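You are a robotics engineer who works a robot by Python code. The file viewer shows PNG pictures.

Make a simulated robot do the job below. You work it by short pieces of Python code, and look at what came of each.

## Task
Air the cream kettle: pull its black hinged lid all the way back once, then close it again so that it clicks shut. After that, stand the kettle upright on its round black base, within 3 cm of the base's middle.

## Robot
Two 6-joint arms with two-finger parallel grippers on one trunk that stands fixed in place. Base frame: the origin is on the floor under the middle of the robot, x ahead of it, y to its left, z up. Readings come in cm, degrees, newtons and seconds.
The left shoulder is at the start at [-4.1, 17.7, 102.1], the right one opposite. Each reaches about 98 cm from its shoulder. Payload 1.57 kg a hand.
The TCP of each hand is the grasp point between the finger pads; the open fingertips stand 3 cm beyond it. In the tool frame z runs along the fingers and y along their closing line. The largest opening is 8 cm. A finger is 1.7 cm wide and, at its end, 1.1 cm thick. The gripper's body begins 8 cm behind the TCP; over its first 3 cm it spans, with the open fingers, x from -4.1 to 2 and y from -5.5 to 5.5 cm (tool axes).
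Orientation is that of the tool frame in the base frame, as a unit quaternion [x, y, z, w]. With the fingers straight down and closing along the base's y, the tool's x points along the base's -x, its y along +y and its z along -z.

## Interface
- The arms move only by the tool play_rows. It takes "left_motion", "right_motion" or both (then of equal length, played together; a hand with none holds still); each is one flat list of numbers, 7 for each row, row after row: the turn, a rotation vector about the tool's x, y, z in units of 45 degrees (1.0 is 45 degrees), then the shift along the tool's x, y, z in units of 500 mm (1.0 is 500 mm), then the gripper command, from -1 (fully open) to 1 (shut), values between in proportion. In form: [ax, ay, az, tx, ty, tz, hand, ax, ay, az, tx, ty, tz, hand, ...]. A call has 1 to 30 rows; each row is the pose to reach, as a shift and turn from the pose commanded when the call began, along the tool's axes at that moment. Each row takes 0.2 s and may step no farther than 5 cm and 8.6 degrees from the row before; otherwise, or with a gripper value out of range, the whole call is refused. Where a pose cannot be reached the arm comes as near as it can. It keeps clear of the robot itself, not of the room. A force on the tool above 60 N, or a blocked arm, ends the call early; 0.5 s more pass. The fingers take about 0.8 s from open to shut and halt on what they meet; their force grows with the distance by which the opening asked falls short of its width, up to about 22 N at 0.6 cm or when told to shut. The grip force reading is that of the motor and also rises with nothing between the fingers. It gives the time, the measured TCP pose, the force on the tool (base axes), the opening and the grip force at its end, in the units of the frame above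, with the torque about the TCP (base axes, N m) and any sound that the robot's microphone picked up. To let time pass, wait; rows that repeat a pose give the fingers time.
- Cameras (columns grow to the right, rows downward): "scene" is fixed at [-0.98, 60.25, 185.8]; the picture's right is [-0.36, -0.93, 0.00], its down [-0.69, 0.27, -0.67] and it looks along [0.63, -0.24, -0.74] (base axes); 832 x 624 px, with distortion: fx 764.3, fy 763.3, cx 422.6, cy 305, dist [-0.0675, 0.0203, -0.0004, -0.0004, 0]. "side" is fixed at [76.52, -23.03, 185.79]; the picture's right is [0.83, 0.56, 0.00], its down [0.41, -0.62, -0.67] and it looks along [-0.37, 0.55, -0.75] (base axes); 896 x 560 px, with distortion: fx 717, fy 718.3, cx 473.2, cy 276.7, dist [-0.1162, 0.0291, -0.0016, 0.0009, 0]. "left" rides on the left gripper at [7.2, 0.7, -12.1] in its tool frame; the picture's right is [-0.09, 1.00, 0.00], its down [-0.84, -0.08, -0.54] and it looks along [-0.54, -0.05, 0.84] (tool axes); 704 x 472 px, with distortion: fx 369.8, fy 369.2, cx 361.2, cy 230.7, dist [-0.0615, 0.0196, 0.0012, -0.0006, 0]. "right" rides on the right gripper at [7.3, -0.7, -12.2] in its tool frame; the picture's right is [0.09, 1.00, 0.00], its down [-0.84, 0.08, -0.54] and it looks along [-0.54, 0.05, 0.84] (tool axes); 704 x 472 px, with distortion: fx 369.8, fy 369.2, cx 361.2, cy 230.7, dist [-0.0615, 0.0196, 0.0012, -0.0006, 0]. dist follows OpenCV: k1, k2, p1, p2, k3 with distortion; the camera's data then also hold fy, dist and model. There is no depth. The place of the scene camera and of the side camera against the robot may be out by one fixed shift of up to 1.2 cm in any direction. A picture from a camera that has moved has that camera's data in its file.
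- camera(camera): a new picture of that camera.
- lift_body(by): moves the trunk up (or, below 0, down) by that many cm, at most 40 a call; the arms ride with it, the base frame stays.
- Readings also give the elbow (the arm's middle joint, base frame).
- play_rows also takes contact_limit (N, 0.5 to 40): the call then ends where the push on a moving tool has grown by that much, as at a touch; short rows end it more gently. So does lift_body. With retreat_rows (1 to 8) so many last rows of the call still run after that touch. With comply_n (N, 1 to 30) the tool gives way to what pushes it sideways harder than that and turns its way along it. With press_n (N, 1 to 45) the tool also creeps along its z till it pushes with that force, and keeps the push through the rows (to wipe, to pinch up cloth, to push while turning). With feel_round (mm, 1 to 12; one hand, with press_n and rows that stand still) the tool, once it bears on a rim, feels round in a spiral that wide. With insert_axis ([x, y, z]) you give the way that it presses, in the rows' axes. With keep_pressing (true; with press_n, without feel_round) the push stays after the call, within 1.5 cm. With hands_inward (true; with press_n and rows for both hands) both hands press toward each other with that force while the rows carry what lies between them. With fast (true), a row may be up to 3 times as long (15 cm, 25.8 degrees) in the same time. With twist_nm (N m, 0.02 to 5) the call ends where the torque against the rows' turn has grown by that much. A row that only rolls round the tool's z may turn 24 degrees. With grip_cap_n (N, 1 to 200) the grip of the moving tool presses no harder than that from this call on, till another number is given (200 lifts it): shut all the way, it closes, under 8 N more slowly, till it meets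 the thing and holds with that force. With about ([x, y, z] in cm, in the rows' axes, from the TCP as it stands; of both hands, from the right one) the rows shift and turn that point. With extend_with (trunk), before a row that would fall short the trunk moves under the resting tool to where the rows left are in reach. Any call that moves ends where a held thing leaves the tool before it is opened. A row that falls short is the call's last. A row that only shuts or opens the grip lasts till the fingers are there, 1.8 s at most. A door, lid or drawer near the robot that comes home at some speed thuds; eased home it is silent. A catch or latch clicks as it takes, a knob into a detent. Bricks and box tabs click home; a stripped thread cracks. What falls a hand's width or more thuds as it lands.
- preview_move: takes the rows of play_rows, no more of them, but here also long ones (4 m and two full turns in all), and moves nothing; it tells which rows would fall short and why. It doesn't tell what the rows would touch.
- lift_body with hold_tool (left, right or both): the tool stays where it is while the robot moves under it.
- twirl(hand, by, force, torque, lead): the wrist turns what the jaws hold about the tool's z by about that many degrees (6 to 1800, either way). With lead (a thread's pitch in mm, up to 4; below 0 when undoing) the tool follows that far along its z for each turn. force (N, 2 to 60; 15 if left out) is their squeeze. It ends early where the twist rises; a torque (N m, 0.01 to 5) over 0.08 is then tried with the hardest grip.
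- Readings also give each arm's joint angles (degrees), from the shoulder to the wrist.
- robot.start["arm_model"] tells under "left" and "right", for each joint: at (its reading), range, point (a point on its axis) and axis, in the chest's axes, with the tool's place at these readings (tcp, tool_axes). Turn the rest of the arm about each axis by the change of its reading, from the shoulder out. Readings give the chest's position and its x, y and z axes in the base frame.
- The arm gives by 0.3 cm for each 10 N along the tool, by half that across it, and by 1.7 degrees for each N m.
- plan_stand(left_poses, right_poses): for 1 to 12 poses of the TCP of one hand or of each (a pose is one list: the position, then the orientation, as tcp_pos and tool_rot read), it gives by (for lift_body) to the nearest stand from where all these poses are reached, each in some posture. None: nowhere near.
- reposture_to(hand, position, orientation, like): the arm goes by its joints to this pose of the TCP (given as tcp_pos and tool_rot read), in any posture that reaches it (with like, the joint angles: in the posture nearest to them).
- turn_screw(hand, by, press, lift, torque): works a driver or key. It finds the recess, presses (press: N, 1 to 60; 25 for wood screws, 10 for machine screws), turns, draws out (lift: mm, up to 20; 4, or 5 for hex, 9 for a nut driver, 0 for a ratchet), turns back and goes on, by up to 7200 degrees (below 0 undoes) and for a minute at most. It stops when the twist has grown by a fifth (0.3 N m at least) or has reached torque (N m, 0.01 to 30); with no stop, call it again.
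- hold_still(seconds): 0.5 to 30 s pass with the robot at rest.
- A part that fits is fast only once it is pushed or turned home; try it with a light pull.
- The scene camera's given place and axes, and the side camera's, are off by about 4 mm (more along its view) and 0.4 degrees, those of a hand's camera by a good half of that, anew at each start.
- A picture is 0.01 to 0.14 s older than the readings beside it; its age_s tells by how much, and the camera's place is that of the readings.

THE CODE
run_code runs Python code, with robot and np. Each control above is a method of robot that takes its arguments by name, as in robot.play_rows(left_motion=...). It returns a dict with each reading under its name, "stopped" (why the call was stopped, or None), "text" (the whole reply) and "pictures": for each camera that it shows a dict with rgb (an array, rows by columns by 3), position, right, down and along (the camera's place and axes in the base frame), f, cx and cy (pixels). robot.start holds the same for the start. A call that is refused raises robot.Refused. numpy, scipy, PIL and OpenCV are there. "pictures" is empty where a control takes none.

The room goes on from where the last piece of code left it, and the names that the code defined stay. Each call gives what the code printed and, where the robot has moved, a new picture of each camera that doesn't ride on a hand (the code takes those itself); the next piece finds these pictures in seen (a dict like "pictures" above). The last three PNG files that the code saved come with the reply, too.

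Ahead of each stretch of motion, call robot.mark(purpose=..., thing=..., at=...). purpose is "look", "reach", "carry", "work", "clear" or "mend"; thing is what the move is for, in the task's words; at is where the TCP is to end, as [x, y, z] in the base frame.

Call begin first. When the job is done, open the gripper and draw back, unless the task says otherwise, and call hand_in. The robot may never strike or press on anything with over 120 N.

Request:
begin()

```text
The code runs in /workdir/runs/start0.
t: 0.0
left_tcp_pos: [24.79, 33.29, 138.84]
left_tool_rot: [-0.002, 1.0, 0.001, -0.001]
left_ft_force: [-0.6, 0.4, 0.1]
left_ft_torque: [-0.05, 0.01, -0.04]
left_finger_gap: 8.01
left_grip_force: 0.1
left_joint angles: [35.2, 1.5, 0.0, 30.1, 3.7, 84.6, -35.3]
left_elbow: [0.52, 18.25, 135.93]
right_tcp_pos: [28.55, 0.89, 135.41]
right_tool_rot: [0.0, 1.0, 0.0, 0.0]
right_ft_force: [0.2, 0.0, -0.5]
right_ft_torque: [0.01, 0.03, 0.03]
right_finger_gap: 8.0
right_grip_force: 0.0
right_joint angles: [-35.2, 3.2, 0.0, 39.4, -3.8, 84.7, 35.3]
right_elbow: [1.6, -16.56, 135.71]
trunk travel left (down, up): [-30.0, 2.7]
chest position: [-6.99, -0.03, 102.35]
chest axes: [[0.9935, 0.0004, -0.1137], [-0.0004, 1.0, 0.0], [0.1137, 0.0, 0.9935]]
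at 0 s; pictures: scene, side
```

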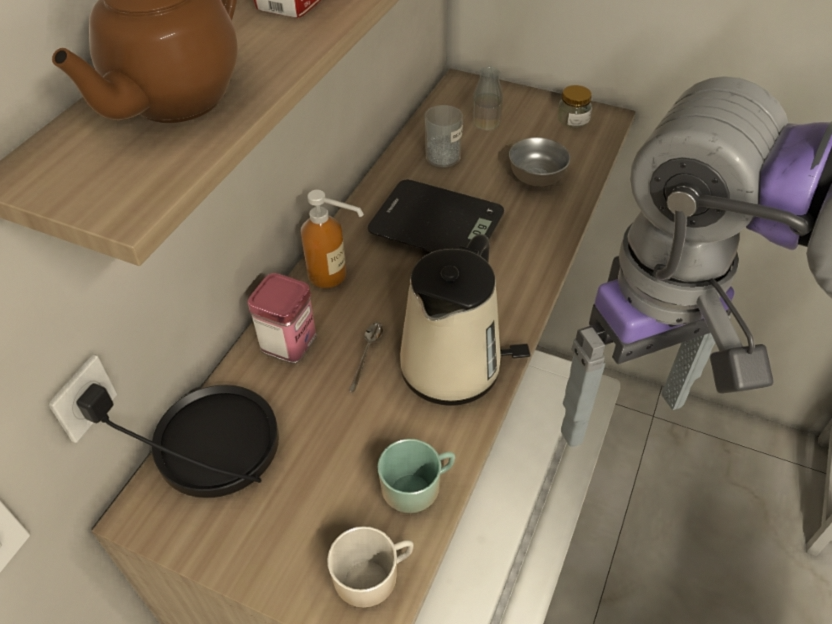

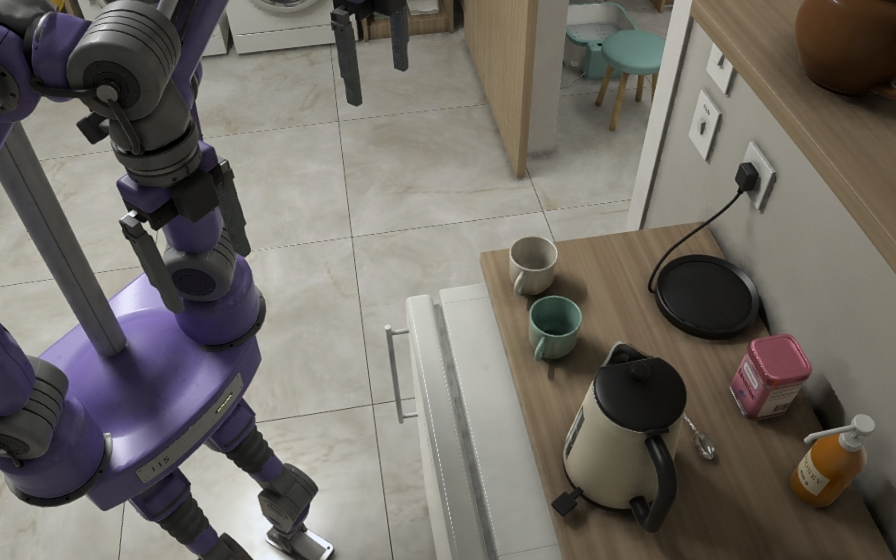

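```python
import cv2, json
from PIL import Image
print(robot.start.keys())
print(robot.start['arm_model'])
P=robot.start['pictures']
for k,v in P.items(): print(k,{a:b for a,b in v.items() if a!='rgb'})
def crop(p,box,s,name):
    im=Image.fromarray(p['rgb'] if isinstance(p,dict) else p).crop(box)
    im=im.resize((int(im.width*s),int(im.height*s)),Image.LANCZOS); im.save(name)
crop(P['scene'],(370,210,560,420),5,'a.png')
crop(P['side'],(530,320,730,550),5,'b.png')
```

```text
dict_keys(['stopped', 'text', 't', 'left_tcp_pos', 'left_tool_rot', 'left_ft_force', 'left_ft_torque', 'left_finger_gap', 'left_grip_force', 'left_joint angles', 'left_elbow', 'right_tcp_pos', 'right_tool_rot', 'right_ft_force', 'right_ft_torque', 'right_finger_gap', 'right_grip_force', 'right_joint angles', 'right_elbow', 'trunk travel left (down, up)', 'chest position', 'chest axes', 'pictures', 'arm_model'])
{'left': {'at': [35.23, 1.55, 0.0, 30.13, 3.67, 84.58, -35.34], 'range': [[-129.0, 129.0], [-52.0, 84.0], [0.0, 0.0], [28.0, 167.0], [-164.0, 164.0], [-115.0, 115.0], [-172.0, 172.0]], 'point': [[3.0, 17.66, -16.19], [3.0, 17.66, 0.0], [3.23, 17.82, 10.29], [3.76, 18.19, 34.31], [16.75, 27.36, 61.71], [24.92, 33.13, 61.71], [25.66, 33.15, 55.25]], 'axis': [[0.0, 0.0, 1.0], [0.0, 0.0, 0.0], [0.0, 0.0, 0.0], [0.0, 0.0, 0.0], [-0.8169, -0.5768, 0.0], [-0.5756, 0.8152, -0.0641], [-0.114, -0.0024, 0.9935]], 'slides': [False, False, False, False, False, False, False], 'tcp': [27.43, 33.19, 39.85], 'tool_axes': [[-0.9935, -0.0009, -0.114], [-0.0012, 1.0, 0.0023], [0.114, 0.0024, -0.9935]]}, 'right': {'at': [-35.19, 3.21, 0.0, 39.36, -3.79, 84.65, 35.34], 'range': [[-129.0, 129.0], [-52.0, 84.0], [0.0, 0.0], [28.0, 167.0], [-164.0, 164.0], [-115.0, 115.0], [-172.0, 172.0]], 'point': [[3.0, -17.66,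 -16.19], [3.0, -17.66, 0.0], [3.47, -17.32, 10.28], [4.57, -16.55, 34.27], [20.99, -4.97, 58.76], [29.16, 0.79, 58.76], [29.91, 0.79, 52.3]], 'axis': [[0.0, 0.0, -1.0], [0.0, 0.0, 0.0], [0.0, 0.0, 0.0], [0.0, 0.0, 0.0], [0.8173, 0.5763, 0.0], [-0.575, 0.8155, -0.066], [0.114, 0.0, -0.9935]], 'slides': [False, False, False, False, False, False, False], 'tcp': [31.67, 0.79, 36.9], 'tool_axes': [[-0.9935, -0.0005, -0.114], [-0.0005, 1.0, -0.0001], [0.114, 0.0, -0.9935]]}}
scene {'position': array([ -0.98,  60.25, 185.8 ]), 'right': array([-0.3622, -0.9321,  0.    ]), 'down': array([-0.6907,  0.2684, -0.6715]), 'along': array([ 0.6259, -0.2432, -0.741 ]), 'f': 764.3, 'cx': 422.6, 'cy': 305.0, 'fy': 763.3, 'dist': array([-0.0675,  0.0203, -0.0004, -0.0004,  0.    ]), 'model': 'radial', 'age_s': 0.125}
right {'position': array([ 21.35,   0.17, 147.68]), 'right': array([-9.120e-02,  9.959e-01, -2.000e-04]), 'down': array([0.8373, 0.0768, 0.5414]), 'along': array([ 0.5391,  0.0492, -0.8408]), 'f': 369.8, 'cx': 361.2, 'cy': 230.7, 'fy': 369.2, 'dist': array([-0.0615,  0.0196,  0.0012, -0.0006,  0.    ]), 'model': 'radial', 'age_s': 0.134}
left {'position': array([ 17.54,  33.79, 151.11]), 'right': array([0.092 , 0.9958, 0.0026]), 'down': array([ 0.836 , -0.0787,  0.543 ]), 'along': array([ 0.541 , -0.0478, -0.8397]), 'f': 369.8, 'cx': 361.2, 'cy': 230.7, 'fy': 369.2, 'dist': array([-0.0615,  0.0196,  0.0012, -0.0006,  0.    ]), 'model': 'radial', 'age_s': 0.121}
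side {'position': array([ 76.52, -23.03, 185.79]), 'right': array([0.8318, 0.5551, 0.    ]), 'down': array([ 0.4142, -0.6207, -0.6657]), 'along': array([-0.3695,  0.5538, -0.7462]), 'f': 717.0, 'cx': 473.2, 'cy': 276.7, 'fy': 718.3, 'dist': array([-0.1162,  0.0291, -0.0016,  0.0009,  0.    ]), 'model': 'radial', 'age_s': 0.118}
at 0 s; pictures: a.png, b.png
```

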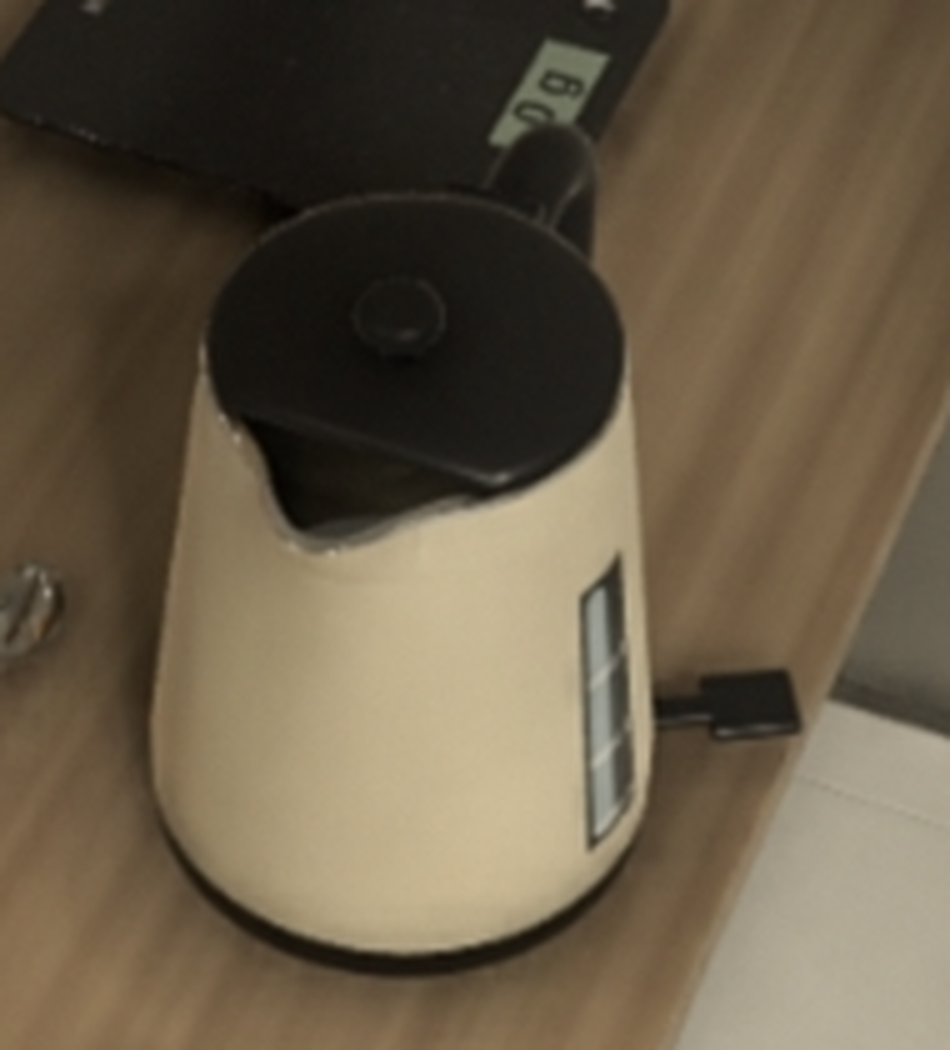

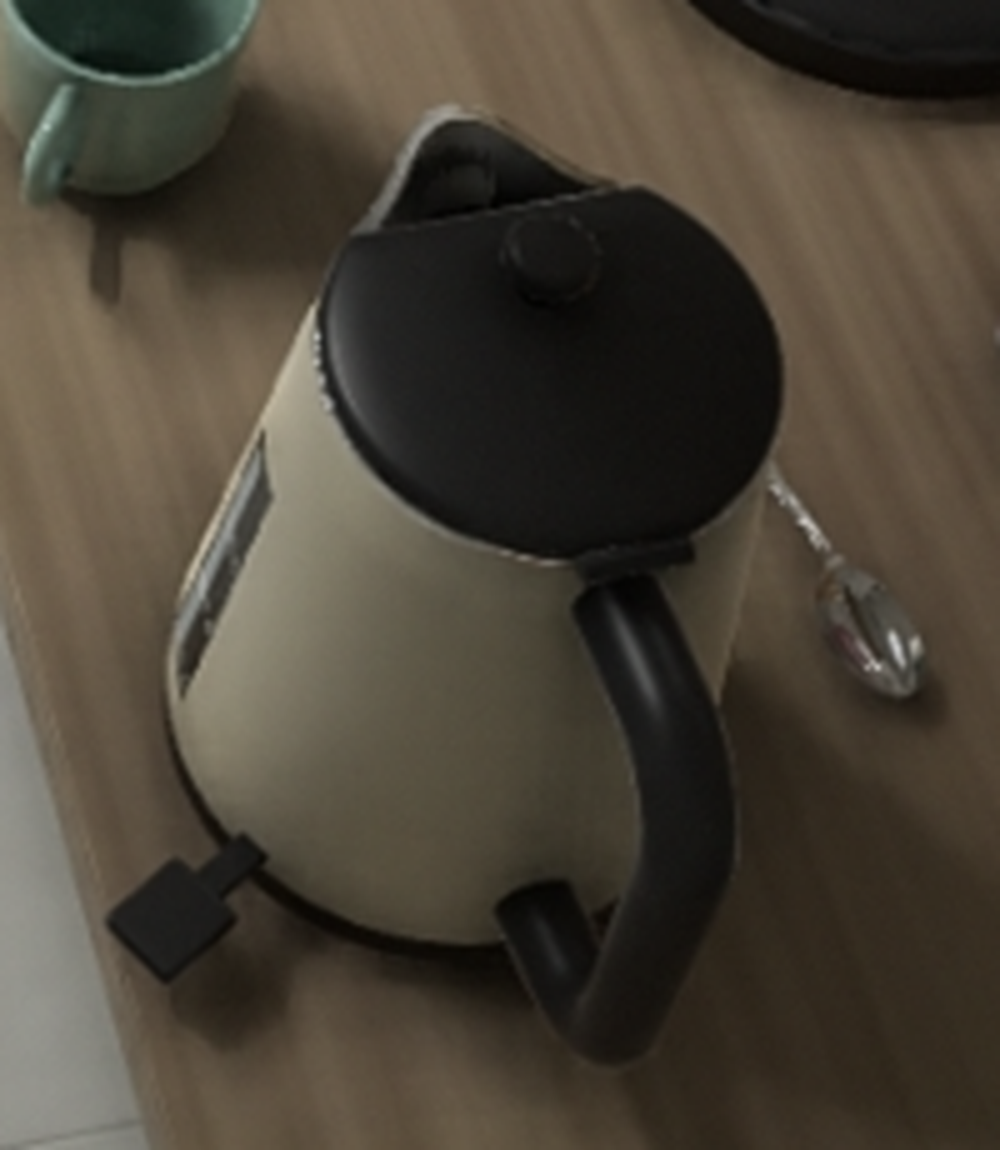

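```python
crop(P['left'],(0,0,704,472),2,'a.png')
crop(P['right'],(0,0,704,472),2,'b.png')
```

```text
at 0 s; pictures: a.png, b.png
```

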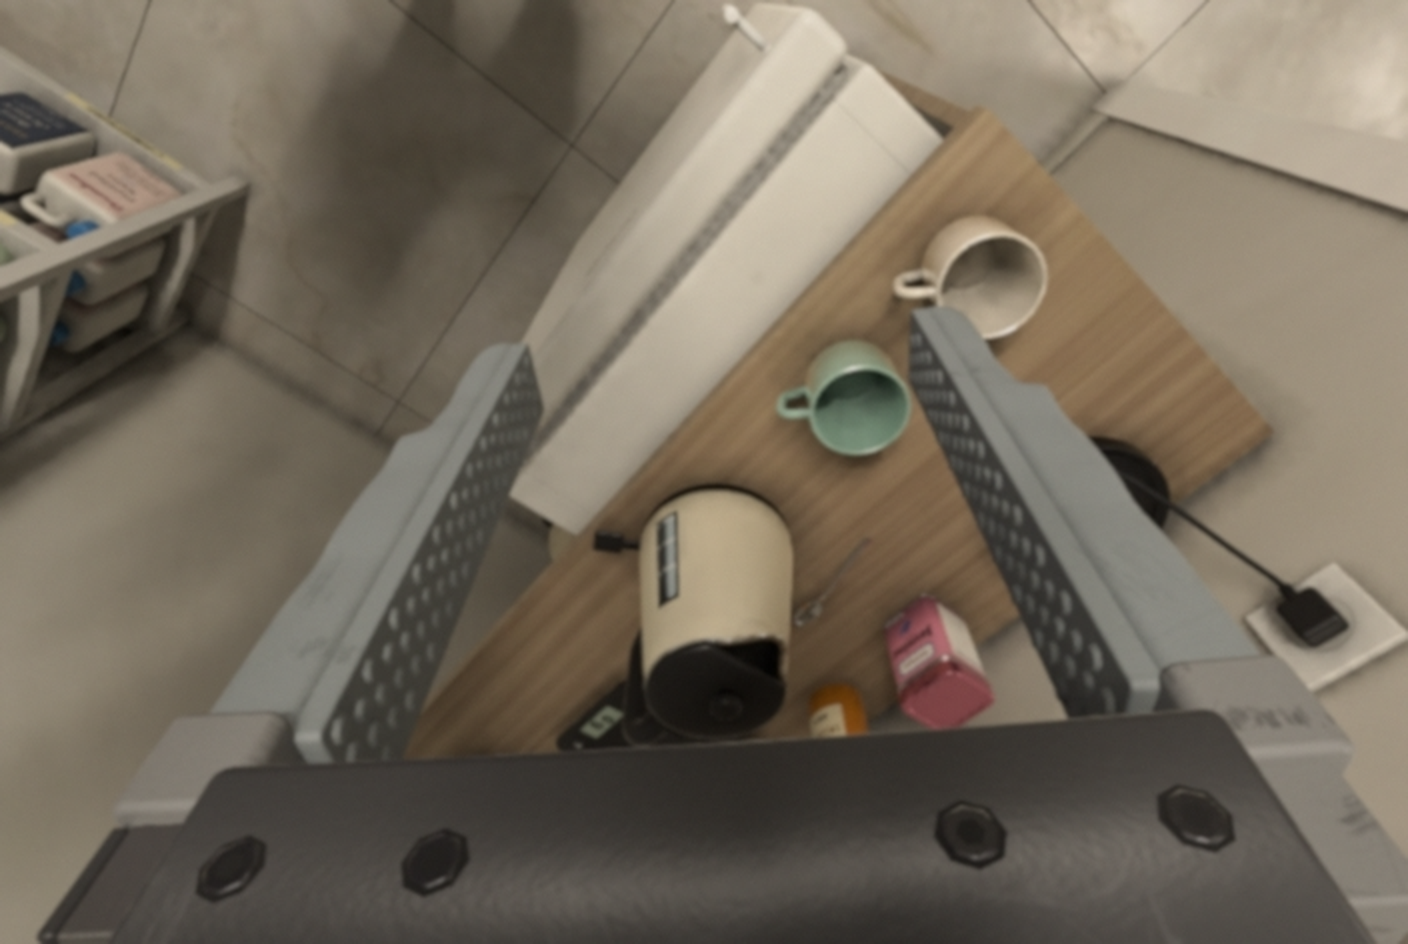

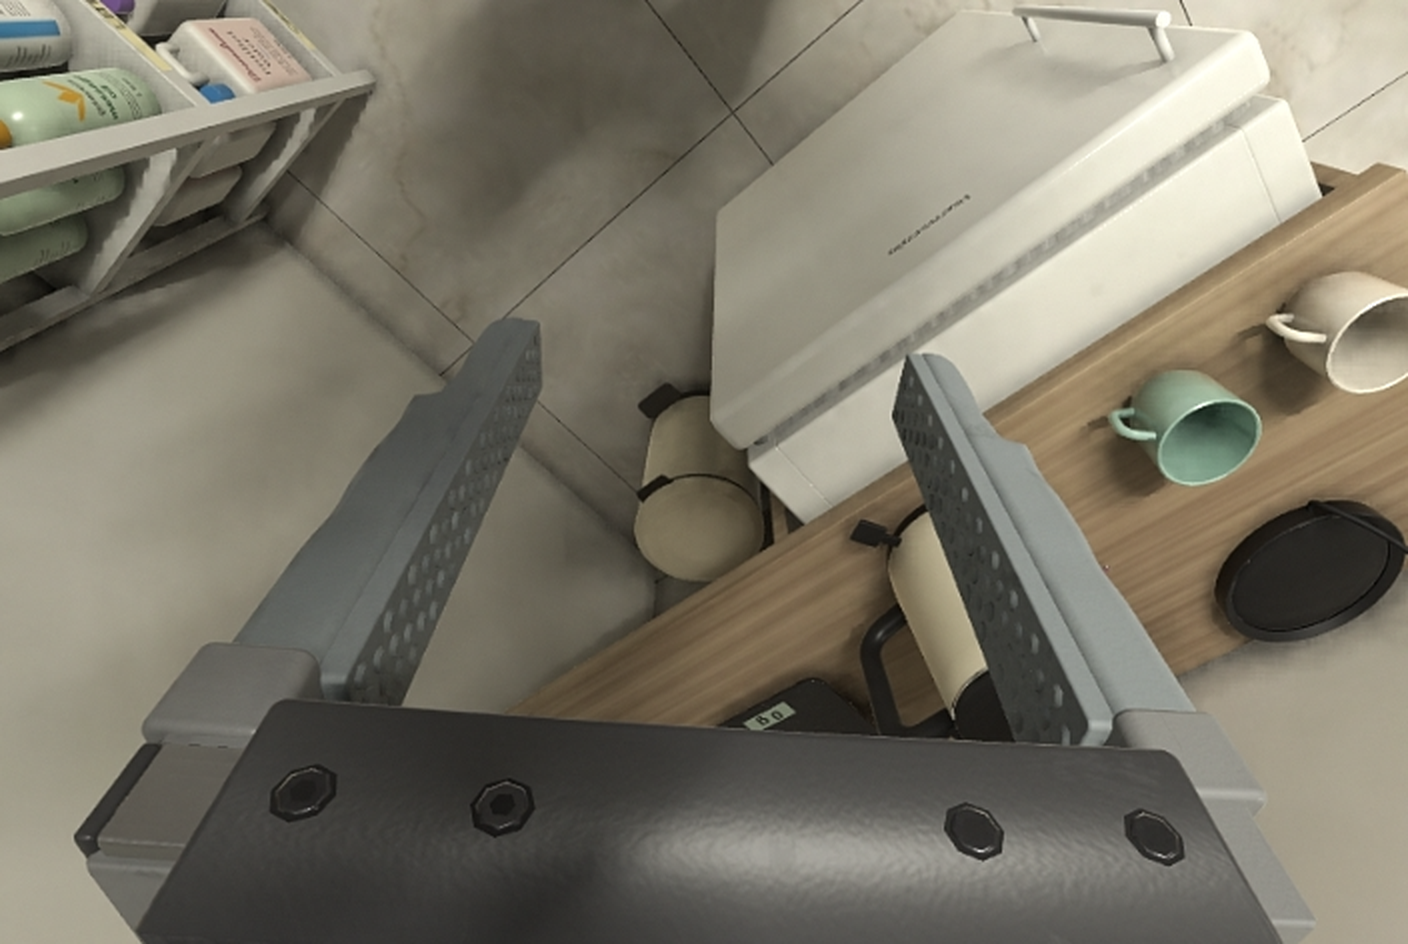

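```python
from scipy.spatial.transform import Rotation as R
np.set_printoptions(precision=2,suppress=True)
def K(p): return np.array([[p['f'],0,p['cx']],[0,p.get('fy',p['f']),p['cy']],[0,0,1.]])
def ray(p,uv):
    x=cv2.undistortPoints(np.array([[uv]],float),K(p),np.array(p['dist'],float))[0,0]
    d=x[0]*np.array(p['right'])+x[1]*np.array(p['down'])+np.array(p['along'])
    return np.array(p['position'],float),d/np.linalg.norm(d)
def tri(*obs):
    A=np.zeros((3,3));b=np.zeros(3);rs=[]
    for p,uv in obs:
        o,d=ray(p,uv);M=np.eye(3)-np.outer(d,d);A+=M;b+=M@o;rs.append((o,M))
    X=np.linalg.solve(A,b)
    return X,np.array([np.linalg.norm(M@(X-o)) for o,M in rs])
def onz(p,uv,z):
    o,d=ray(p,uv);return o+d*(z-o[2])/d[2]
def proj(p,X):
    X=np.atleast_2d(np.array(X,float))-np.array(p['position'])
    C=np.stack([X@p['right'],X@p['down'],X@p['along']],1)
    return cv2.projectPoints(C,np.zeros(3),np.zeros(3),K(p),np.array(p['dist'],float))[0][:,0]
S,D,L,Rr=P['scene'],P['side'],P['left'],P['right']
sc=lambda x,y:(S,(370+(x+.5)/5-.5,210+(y+.5)/5-.5))
sd=lambda x,y:(D,(530+(x+.5)/5-.5,320+(y+.5)/5-.5))
print('knob',tri(sc(399,315),sd(551,255)),tri(sc(399,315),sd(551,255),(L,(363,353))))
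print('spout',tri(sc(312,550),sd(450,108)))
print('lid corner A(near robot)',tri(sc(497,480),sd(352,238)))
print('lid corner B',tri(sc(240,413),sd(640,187)))
print('switch',tri(sc(752,700),sd(170,915)),tri(sc(752,700),sd(170,915),(L,(304,271)),(Rr,(434,265.5))))
print('green cup',tri((S,(409,465)),(D,(555,315.5)),(L,(429.5,205)),(Rr,(605,221))))
print('cream cup',tri((S,(361.5,558)),(D,(533.5,253))))
print('base',tri((S,(215,436)),(D,(707,293))),tri((S,(215,436)),(D,(707,293)),(Rr,(657,286))))
print('counter corner',tri((S,(93,530)),(D,(706,222))),tri((S,(93,530)),(D,(706,222)),(L,(636,216))))
print('counter corner2',tri((D,(481,252)),(L,(494,54))))
print('spoon',tri((S,(374,333)),(D,(704,447))))
print('tin',tri((S,(280,296)),(D,(780,358))))
print('pump',tri((S,(316,197)),(D,(863,423))))
print('plug',tri((S,(93,402)),(D,(745,176))))
```

```text
knob (array([ 65.84,  30.4 , 111.73]), array([0.03, 0.03])) (array([ 65.9,  30.1, 112. ]), array([0.4 , 0.1 , 0.44]))
spout (array([ 61.07,  34.96, 109.12]), array([0.18, 0.18]))
lid corner A(near robot) (array([ 61.  ,  29.52, 109.68]), array([0.04, 0.04]))
lid corner B (array([ 66.37,  35.1 , 109.35]), array([0.32, 0.32]))
switch (array([63.73, 18.66, 92.14]), array([0.02, 0.02])) (array([63.79, 18.29, 92.23]), array([0.38, 0.29, 0.44, 0.37]))
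green cup (array([48.12, 42.85, 97.17]), array([0.32, 0.22, 0.35, 0.14]))
cream cup (array([38.09, 53.07, 96.99]), array([0.05, 0.05]))
base (array([65.88, 66.67, 91.21]), array([0.03, 0.03])) (array([65.88, 66.7 , 91.02]), array([0.1 , 0.13, 0.17]))
counter corner (array([58.55, 85.72, 89.08]), array([0.28, 0.28])) (array([58.67, 85.55, 89.25]), array([0.42, 0.22, 0.31]))
counter corner2 (array([26.82, 53.71, 90.01]), array([0.22, 0.22]))
spoon (array([76.84, 38.57, 90.31]), array([0.05, 0.05]))
tin (array([ 80.84,  51.92, 100.47]), array([0.12, 0.12]))
pump (array([ 93.13,  41.93, 107.36]), array([0.03, 0.03]))
plug (array([ 63.81,  78.71, 108.52]), array([0.12, 0.12]))
at 0 s; pictures: none, as the robot has not moved
```

```python
def avg(cam,n=6):
    ps=[robot.camera(camera=cam)['pictures'][cam] for i in range(n)]
    p=dict(ps[-1]);p['rgbf']=np.mean([q['rgb'].astype(float) for q in ps],0);p['rgb']=p['rgbf'].round().astype(np.uint8);return p
S=avg('scene');D=avg('side')
def gcrop(p,box,s,name,g=0.5,pts=None,gain=1.0):
    a=p.get('rgbf',p['rgb']).astype(float)[box[1]:box[3],box[0]:box[2]]
    a=np.clip(gain*a/255,0,1)**g*255
    a=np.clip(cv2.resize(a,None,fx=s,fy=s,interpolation=cv2.INTER_CUBIC),0,255).astype(np.uint8).copy()
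    if pts is not None:
        for uv in proj(p,pts):
            cv2.circle(a,(int(round((uv[0]-box[0]+.5)*s-.5)),int(round((uv[1]-box[1]+.5)*s-.5))),1,(255,0,0),-1)
    Image.fromarray(a).save(name)
gcrop(S,(395,220,515,340),8,'a.png',0.6,gain=2.5)
gcrop(D,(580,330,720,540),6,'b.png',0.6,gain=2.5)
gcrop(L,(300,300,410,380),8,'c.png',0.6,gain=2.5)
```

```text
at 0 s; pictures: a.png, b.png, c.png
```

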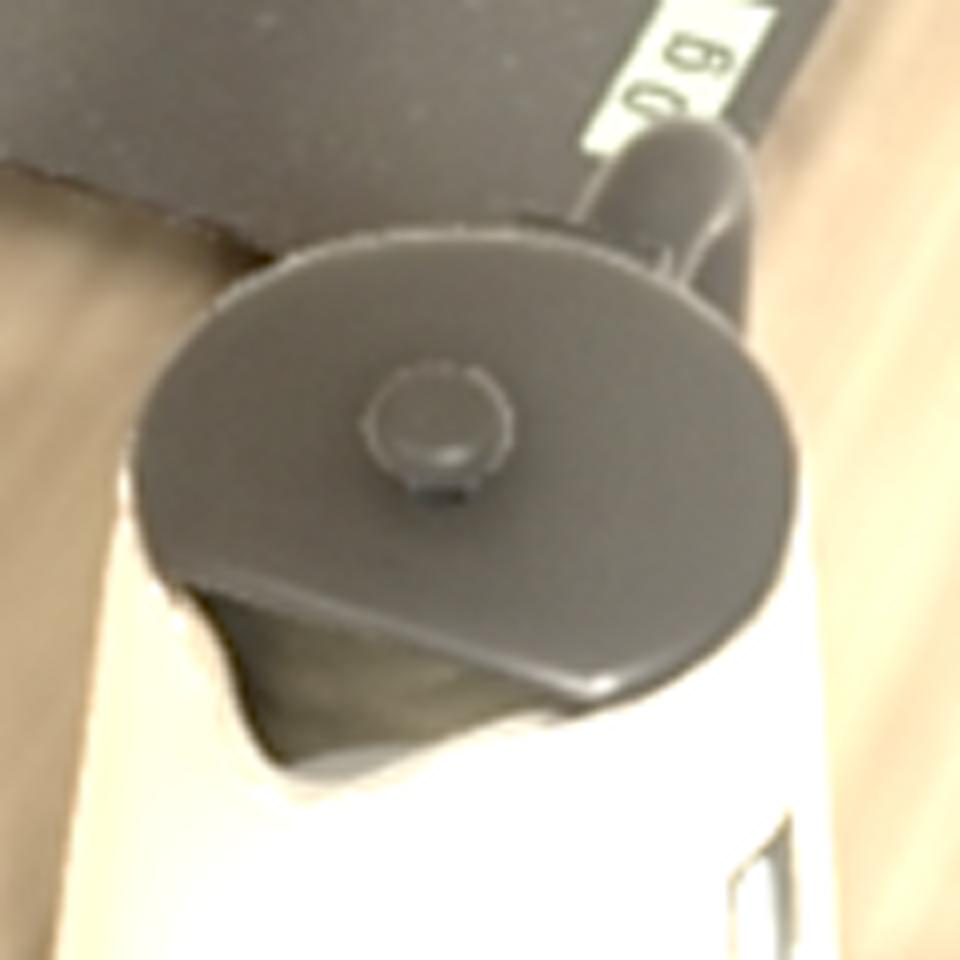

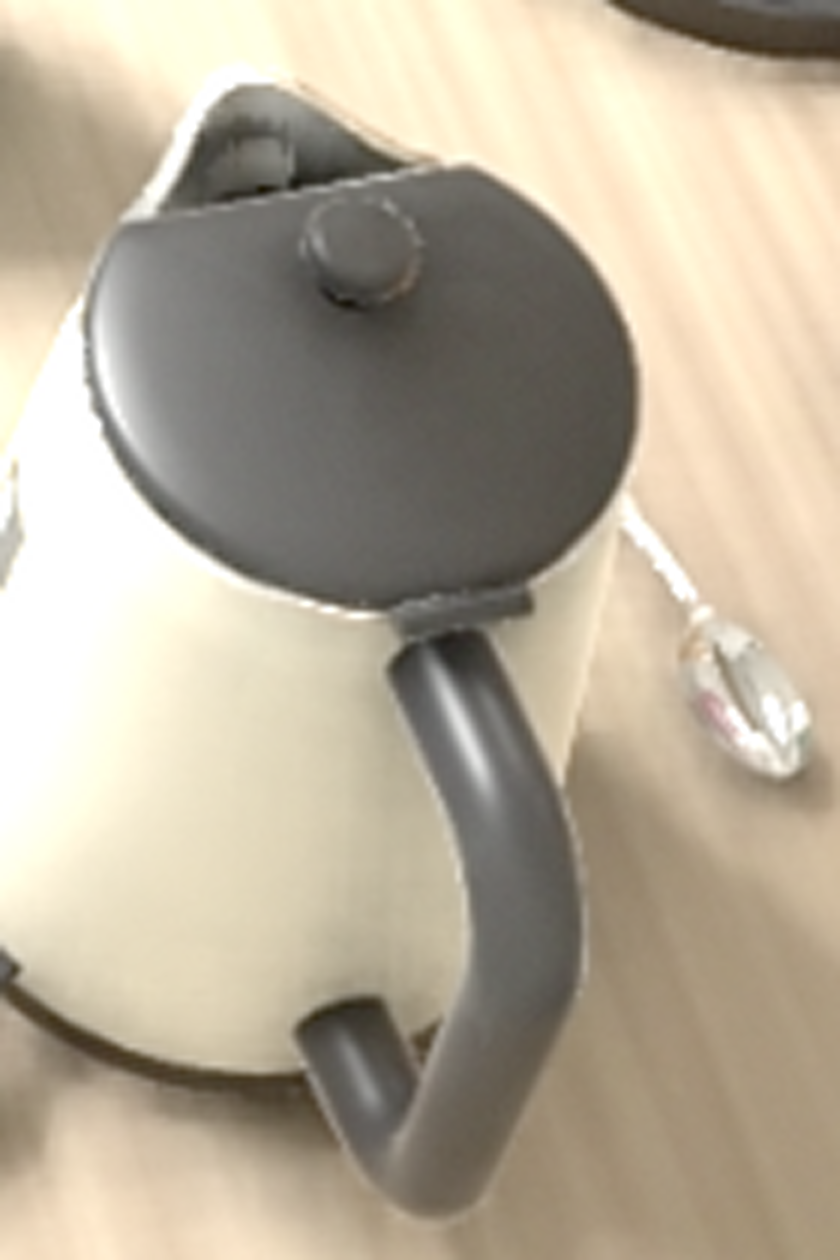

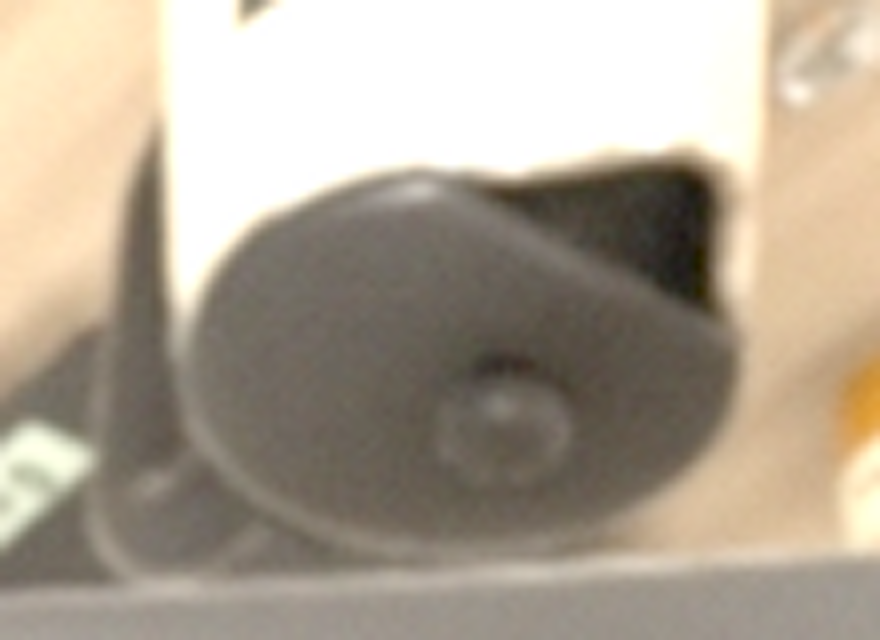

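```python
from scipy.optimize import least_squares
s8=lambda x,y:(395+(x+.5)/8-.5,220+(y+.5)/8-.5)
d6=lambda x,y:(580+(x+.5)/6-.5,330+(y+.5)/6-.5)
l8=lambda x,y:(300+(x+.5)/8-.5,300+(y+.5)/8-.5)
def fitcirc(obs,x0):
    def f(x): return [np.linalg.norm(onz(p,uv,x[2])[:2]-x[:2])-x[3] for p,uv in obs]
    r=least_squares(f,x0);return r.x,np.abs(r.fun).max()
obs=[(S,s8(*q)) for q in [(132,470),(160,370),(220,305),(320,250),(450,232),(560,240),(740,340),(785,410),(798,480),(780,570),(720,645),(650,690),(145,545)]]+[(D,d6(*q)) for q in [(100,255),(85,330),(110,440),(180,530),(270,585),(350,603),(570,550),(620,480),(638,390),(615,295),(560,225),(500,182)]]
print(fitcirc(obs,[67,29,109,6]))
kn=tri((S,s8(438,424)),(D,d6(362,249)));print(kn, tri((S,s8(438,424)),(D,d6(362,249)),(L,l8(503,428))))
for z in (109,109.5,110): print('hinge',z,onz(D,d6(397,621),z),onz(D,d6(533,598),z))
# foot
obs=[(S,sc(*q)[1]) for q in [(170,850),(230,920),(310,962),(400,976),(500,960),(580,915),(635,850)]]+[(D,sd(*q)[1]) for q in [(170,730),(200,810),(300,915),(380,950),(470,960)]]
print(fitcirc(obs,[67,29,90,7]))
print('handle top bend',tri((S,s8(690,175)),(D,d6(525,900))),tri((S,s8(690,175)),(D,d6(525,900)),(L,l8(160,520))))
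print('handle low bend',tri((Rr,(437,322)),(D,d6(430,1165))))
print('handle low root',tri((Rr,(451,307)),(D,d6(340,1025))))
gcrop(Rr,(410,240,530,380),8,'c.png',0.7,gain=2)
gcrop(S,(130,360,300,510),6,'a.png',0.6,gain=2.5)
gcrop(D,(630,230,780,350),6,'b.png',0.6,gain=2.5)
```

```text
(array([ 66.76,  29.42, 109.44,   5.89]), np.float64(0.15429208353200075))
(array([ 65.89,  30.38, 111.68]), array([0.02, 0.02])) (array([ 65.94,  30.05, 111.97]), array([0.43, 0.11, 0.48]))
hinge 109 [ 70.03  24.44 109.  ] [ 72.15  26.44 109.  ]
hinge 109.5 [ 70.07  24.13 109.5 ] [ 72.18  26.12 109.5 ]
hinge 110 [ 70.11  23.82 110.  ] [ 72.21  25.8  110.  ]
(array([66.7 , 29.44, 89.95,  7.81]), np.float64(0.12791226267780242))
handle top bend (array([ 74.71,  21.43, 106.77]), array([0.03, 0.03])) (array([ 74.7 ,  21.18, 107.04]), array([0.34, 0.11, 0.39]))
handle low bend (array([75.32, 20.62, 95.46]), array([0.2, 0.2]))
handle low root (array([72.15, 23.08, 94.25]), array([0.26, 0.26]))
at 0 s; pictures: c.png, a.png, b.png
```

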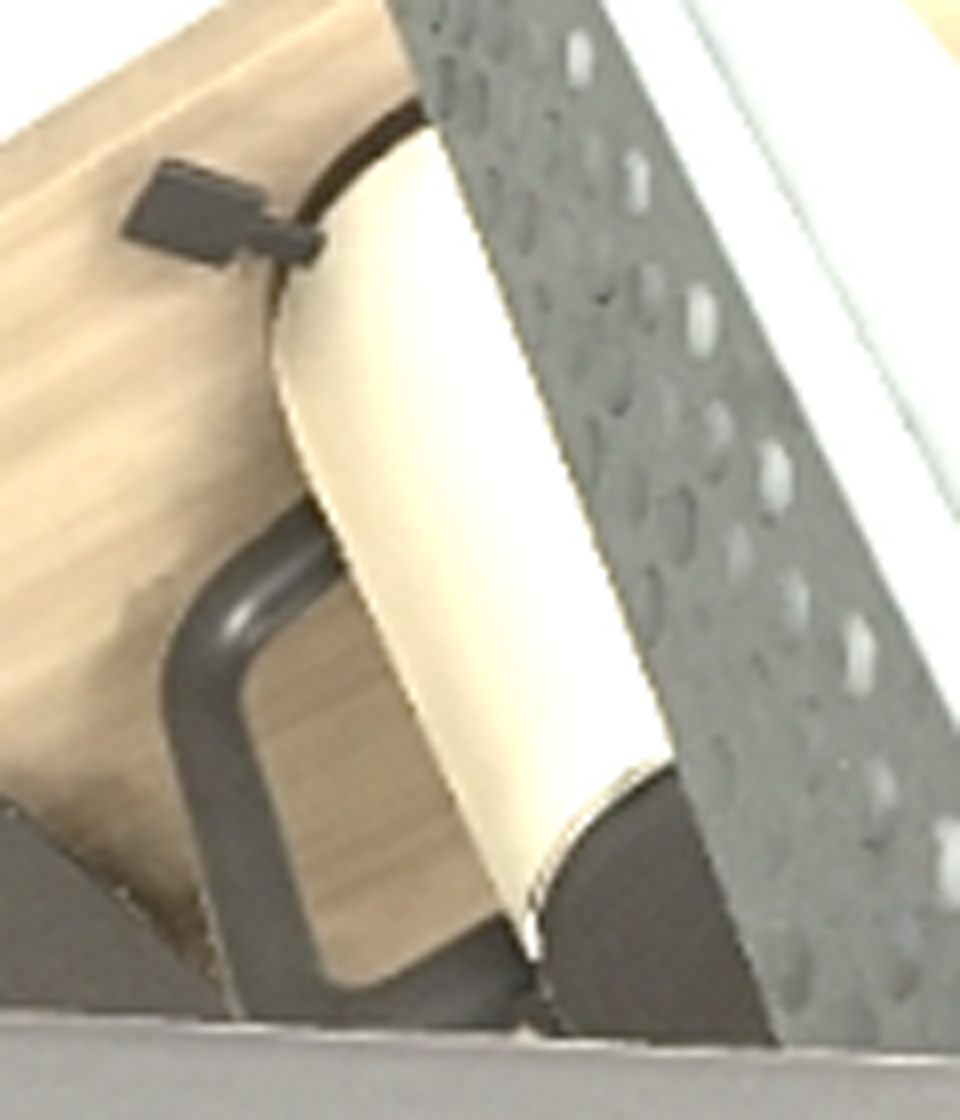

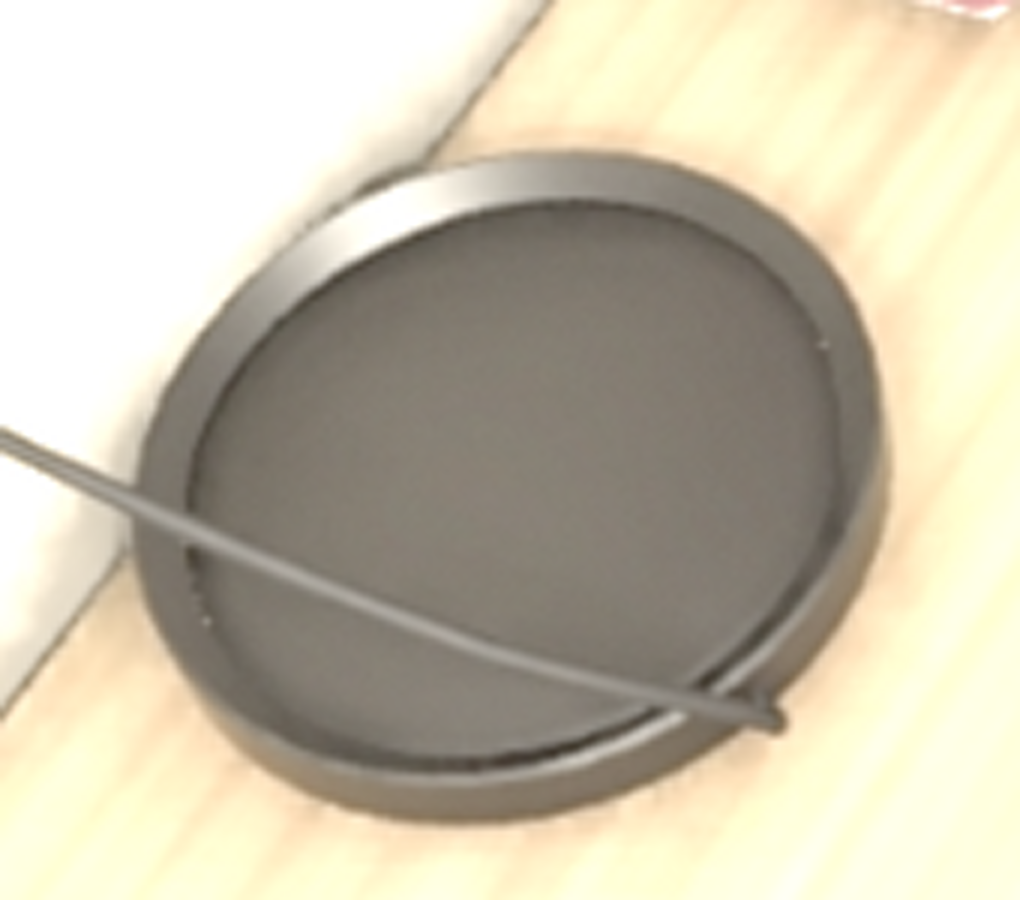

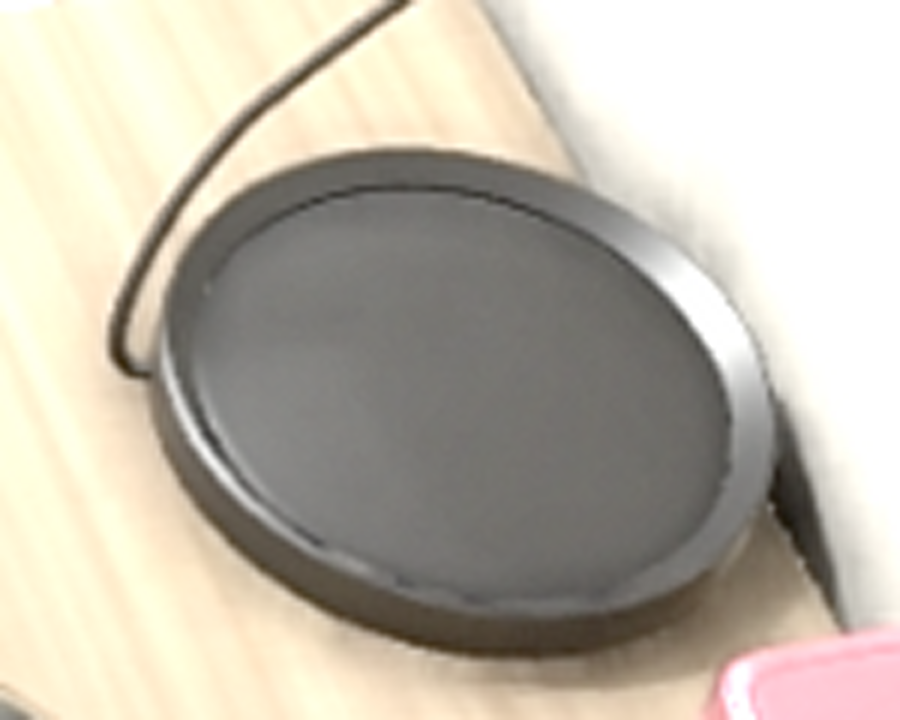

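```python
st=robot.start
gcrop(S,(545,310,745,460),5,'a.png',0.9)
gcrop(D,(310,0,430,120),8,'b.png',0.7,gain=1.5)
s6=lambda x,y:(130+(x+.5)/6-.5,360+(y+.5)/6-.5)
e6=lambda x,y:(630+(x+.5)/6-.5,230+(y+.5)/6-.5)
obs=[(S,s6(*q)) for q in [(190,500),(235,390),(330,290),(450,222),(580,203),(700,228),(790,295),(835,400)]]+[(D,e6(*q)) for q in [(215,275),(290,210),(400,186),(520,208),(620,260),(700,345),(732,430)]]
print('base inner',fitcirc(obs,[66,66,91,8]))
obs=[(S,s6(*q)) for q in [(135,510),(180,375),(290,250),(430,168),(580,150),(720,180),(830,265),(880,400),(450,778),(600,750)]]+[(D,e6(*q)) for q in [(175,275),(270,178),(400,148),(540,172),(660,240),(745,330),(777,430),(520,615),(240,500)]]
print('base rim',fitcirc(obs,[66,66,92,9]))
# shelf
print('shelf corner',[onz(S,(137,248),z) for z in (135,140,145)])
print('teapot',tri((S,(163,45)),(D,(858,35))))
C0=np.array(st['chest position']);CA=np.array(st['chest axes']).T
def arm(pos,Rm,side=1,C0=C0,CA=CA):
    p=CA.T@(np.array(pos)-C0);Rc=CA.T@Rm
    w=p-22*Rc[:,2];sh=np.array([3,17.66*side,0]);d=w-sh
    az=np.arctan2(d[1],d[0]);r=np.hypot(d[0],d[1])-10;h=d[2];Ld=np.hypot(r,h)
    if Ld>66: return None,Ld
    a=np.arctan2(r,h);j2=a-np.arccos((34.3**2+Ld**2-31.7**2)/(2*34.3*Ld));j4=a+np.arccos((31.7**2+Ld**2-34.3**2)/(2*31.7*Ld))
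    e=np.array([np.cos(az),np.sin(az),0]);n=np.array([-np.sin(az),np.cos(az),0]);z=np.array([0,0,1.])
    j6=np.arccos(Rc[:,2]@e);j5=np.arctan2(-Rc[:,2]@n,-Rc[2,2])
    y0=np.cross(e,Rc[:,2]);y0/=np.linalg.norm(y0);x0=np.cross(y0,Rc[:,2]);j7=-np.arctan2(Rc[:,0]@y0,Rc[:,0]@x0)
    el=sh+34.3*(np.sin(j2)*e+np.cos(j2)*z)
    return np.degrees([az,j2,j4,j5,j6,j7]),np.array([C0+CA@q for q in (el,w-10*e,w)])
print(arm(st['left_tcp_pos'],R.from_quat(st['left_tool_rot']).as_matrix()))
U=np.array([1,-1,0])/2**.5;V=np.array([1,1,0])/2**.5;Z=np.array([0,0,1.])
KC=np.array([66.73,29.43,0])
kp=lambda u,v,z:KC+u*U+v*V+z*Z
def ori(az,pitch):
    a,p=np.radians([az,pitch]);z=np.array([np.cos(a)*np.cos(p),np.sin(a)*np.cos(p),-np.sin(p)]);y=np.array([-np.sin(a),np.cos(a),0]);return np.stack([np.cross(y,z),y,z],1)
print('pre',arm(kp(-1.25,-9,115),ori(45,20)))
H=kp(6.05,0,109.3)
for a in (0,30,60,90,120):
    Q=R.from_rotvec(V*np.radians(a)).as_matrix()
    print(a,arm(H+Q@(kp(-1.25,-1,111.7)-H),Q@ori(45,0)))
for pt in (25,35,45):
    print('handle',pt,arm(kp(11.6,0,103.5),ori(45,pt)))
    for yaw in (-30,-45,-60,-80):
        Q=R.from_euler('z',yaw,degrees=True).as_matrix()
        print('  place',yaw,arm(np.array([65.9,66.7,0])+Q@(11.6*U)+Z*105,ori(45+yaw,pt))[0])
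```

```text
base inner (array([65.75, 66.64, 91.  ,  7.82]), np.float64(0.2091469862201869))
base rim (array([65.88, 66.62, 91.64,  8.9 ]), np.float64(0.14093900702719253))
shelf corner [array([ 58.95,  66.73, 135.  ]), array([ 53.05,  66.09, 140.  ]), array([ 47.15,  65.45, 145.  ])]
teapot (array([ 73.  ,  58.99, 147.34]), array([0.38, 0.38]))
(array([ 35.37,   1.83,  30.03,   3.63,  84.71, -35.33]), array([[  0.77,  18.26, 135.97],
       [ 16.73,  27.45, 161.76],
       [ 24.83,  33.24, 160.84]]))
pre (array([-10.2 ,  10.48, 104.22, -71.23,  55.21,  83.81]), array([[  5.92,  16.53, 134.82],
       [ 35.08,  11.1 , 123.64],
       [ 44.86,   9.33, 122.52]]))
0 (array([ -3.95,  25.07, 118.96, -96.09,  49.28,  98.61]), array([[ 13.92,  16.64, 131.23],
       [ 39.67,  14.73, 112.83],
       [ 49.58,  14.05, 111.7 ]]))
30 (array([ -5.51,  24.48, 112.27, -95.95,  50.83,  68.39]), array([[ 13.59,  16.27, 131.42],
       [ 41.23,  13.47, 116.16],
       [ 51.12,  12.51, 115.03]]))
60 (array([ -7.84,  27.38, 106.85, -95.77,  53.14,  38.09]), array([[ 14.97,  15.49, 130.49],
       [ 43.79,  11.36, 117.95],
       [ 53.63,  10.  , 116.82]]))
90 (array([-10.16,  32.7 , 103.67, -95.6 ,  55.45,   7.81]), array([[ 17.39,  14.37, 128.61],
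       [ 46.66,   8.95, 117.72],
       [ 56.44,   7.19, 116.6 ]]))
120 (array([-11.87,  38.74, 103.27, -95.49,  57.15, -22.39]), array([[ 19.9 ,  13.22, 126.2 ],
       [ 49.07,   6.89, 115.53],
       [ 58.79,   4.84, 114.42]]))
handle 25 (array([ -9.46,  42.54, 103.09, -65.01,  55.22,  80.03]), array([[ 21.59,  13.83, 124.51],
       [ 51.03,   8.77, 113.92],
       [ 60.83,   7.13, 112.8 ]]))
  place -30 [ 32.19  37.59 106.25  42.22  25.63 -43.41]
  place -45 [ 37.8   37.36 107.2   61.42  41.48 -67.8 ]
  place -60 [ 43.09  40.71 105.32  68.14  59.36 -80.23]
  place -80 [ 48.41  51.16  97.19  70.22  82.4  -91.25]
handle 35 (array([ -8.14,  42.85,  96.53, -52.8 ,  56.46,  72.58]), array([[ 21.78,  14.34, 124.37],
       [ 52.35,   9.89, 117.24],
       [ 62.19,   8.48, 116.12]]))
  place -30 [ 31.86  38.89  98.85  29.33  33.4  -32.02]
  place -45 [ 36.94  37.99 100.22  47.95  45.38 -57.65]
  place -60 [ 41.87  40.7   98.84  56.54  60.52 -73.91]
  place -80 [ 47.05  50.48  91.46  60.03  81.12 -89.22]
handle 45 (array([ -6.47,  45.08,  89.2 , -41.02,  58.84,  65.3 ]), array([[ 22.72,  14.91, 123.33],
       [ 54.06,  11.35, 120.19],
       [ 63.93,  10.23, 119.06]]))
  place -30 [ 31.39  42.61  90.42  20.96  42.   -25.11]
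  place -45 [ 35.8   40.64  92.57  36.38  50.6  -49.25]
  place -60 [ 40.25  42.38  91.83  45.25  62.56 -67.61]
  place -80 [ 45.22  51.11  85.23  49.72  79.99 -86.47]
at 0 s; pictures: a.png, b.png
```

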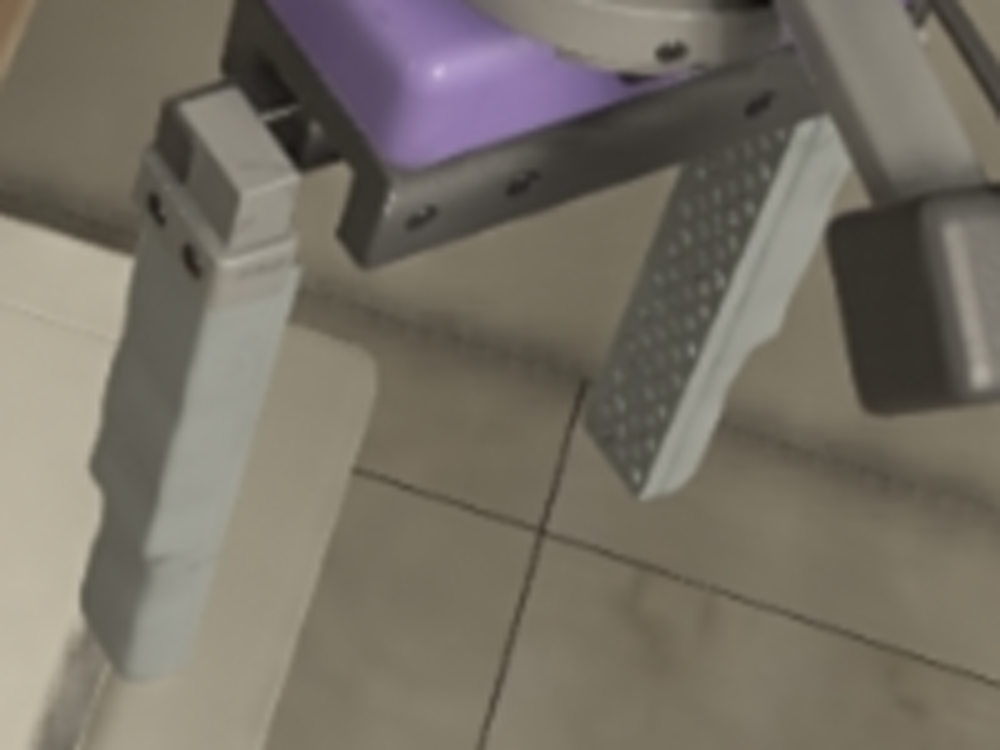

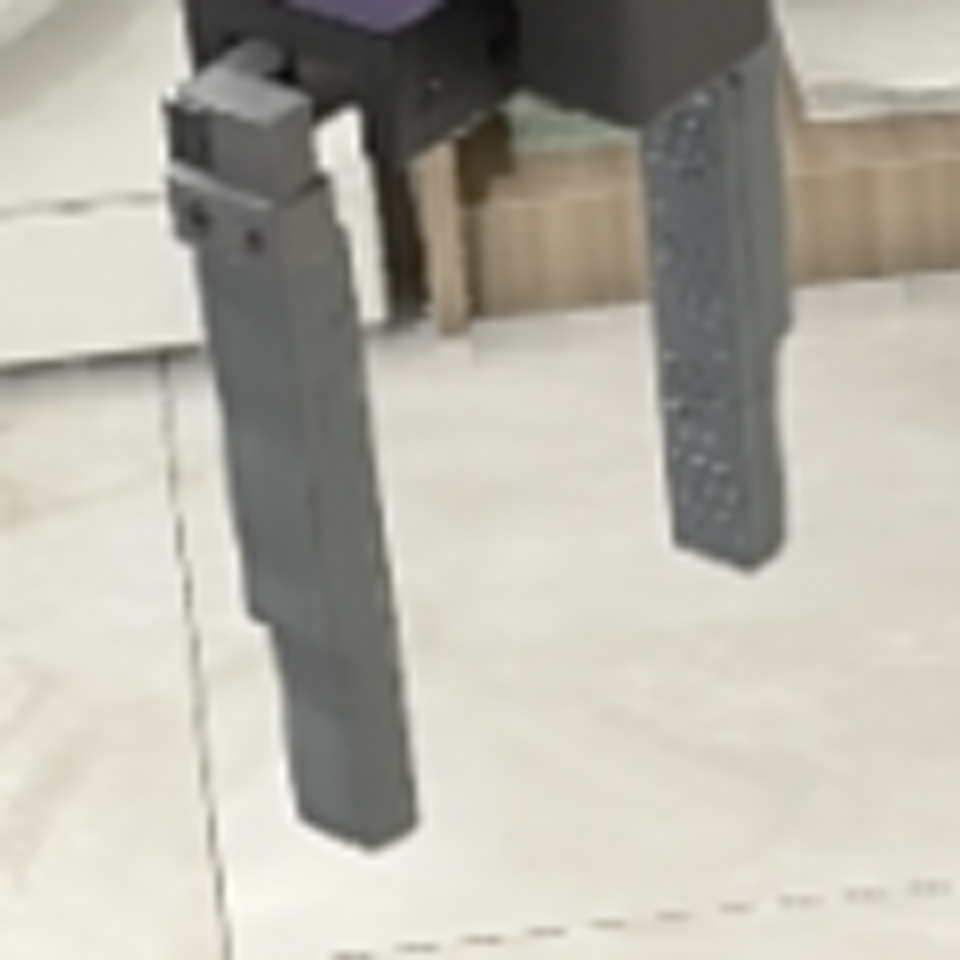

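```python
def tool(st,h='left'): return np.array(st[h+'_tcp_pos']),R.from_quat(st[h+'_tool_rot']).as_matrix()
p0,R0=tool(st)
print(proj(S,[p0+R0@np.array(q) for q in [(-.85,-4,3),(.85,-4,3)]]), [(545+(x+.5)/5-.5,310+(y+.5)/5-.5) for x,y in [(585,425),(643,500)]])
print(proj(D,[p0+R0@np.array(q) for q in [(.85,4,3),(-.85,4,3),(-.85,-4,3)]]), [(310+(x+.5)/8-.5,(y+.5)/8-.5) for x,y in [(675,545),(750,572),(418,825)]])
gcrop(D,(0,0,330,400),3,'a.png',0.7,gain=1.3)
print(robot.plan_stand(left_poses=[list(kp(-1.25,-1,111.7))+list(R.from_matrix(ori(45,0)).as_quat()),list(kp(11.6,0,103.5))+list(R.from_matrix(ori(45,35)).as_quat()),[65.9,55.1,108]+list(R.from_matrix(ori(0,35)).as_quat())])['text'])
```

```text
[[660.49 389.77]
 [672.29 405.9 ]] [(661.6, 394.6), (673.2, 409.6)]
[[392.38  71.56]
 [403.01  75.58]
 [362.41 106.73]] [(393.9375, 67.6875), (403.3125, 71.0625), (361.8125, 102.6875)]
by: 0.0
at 0 s; pictures: scene, side, a.png
```

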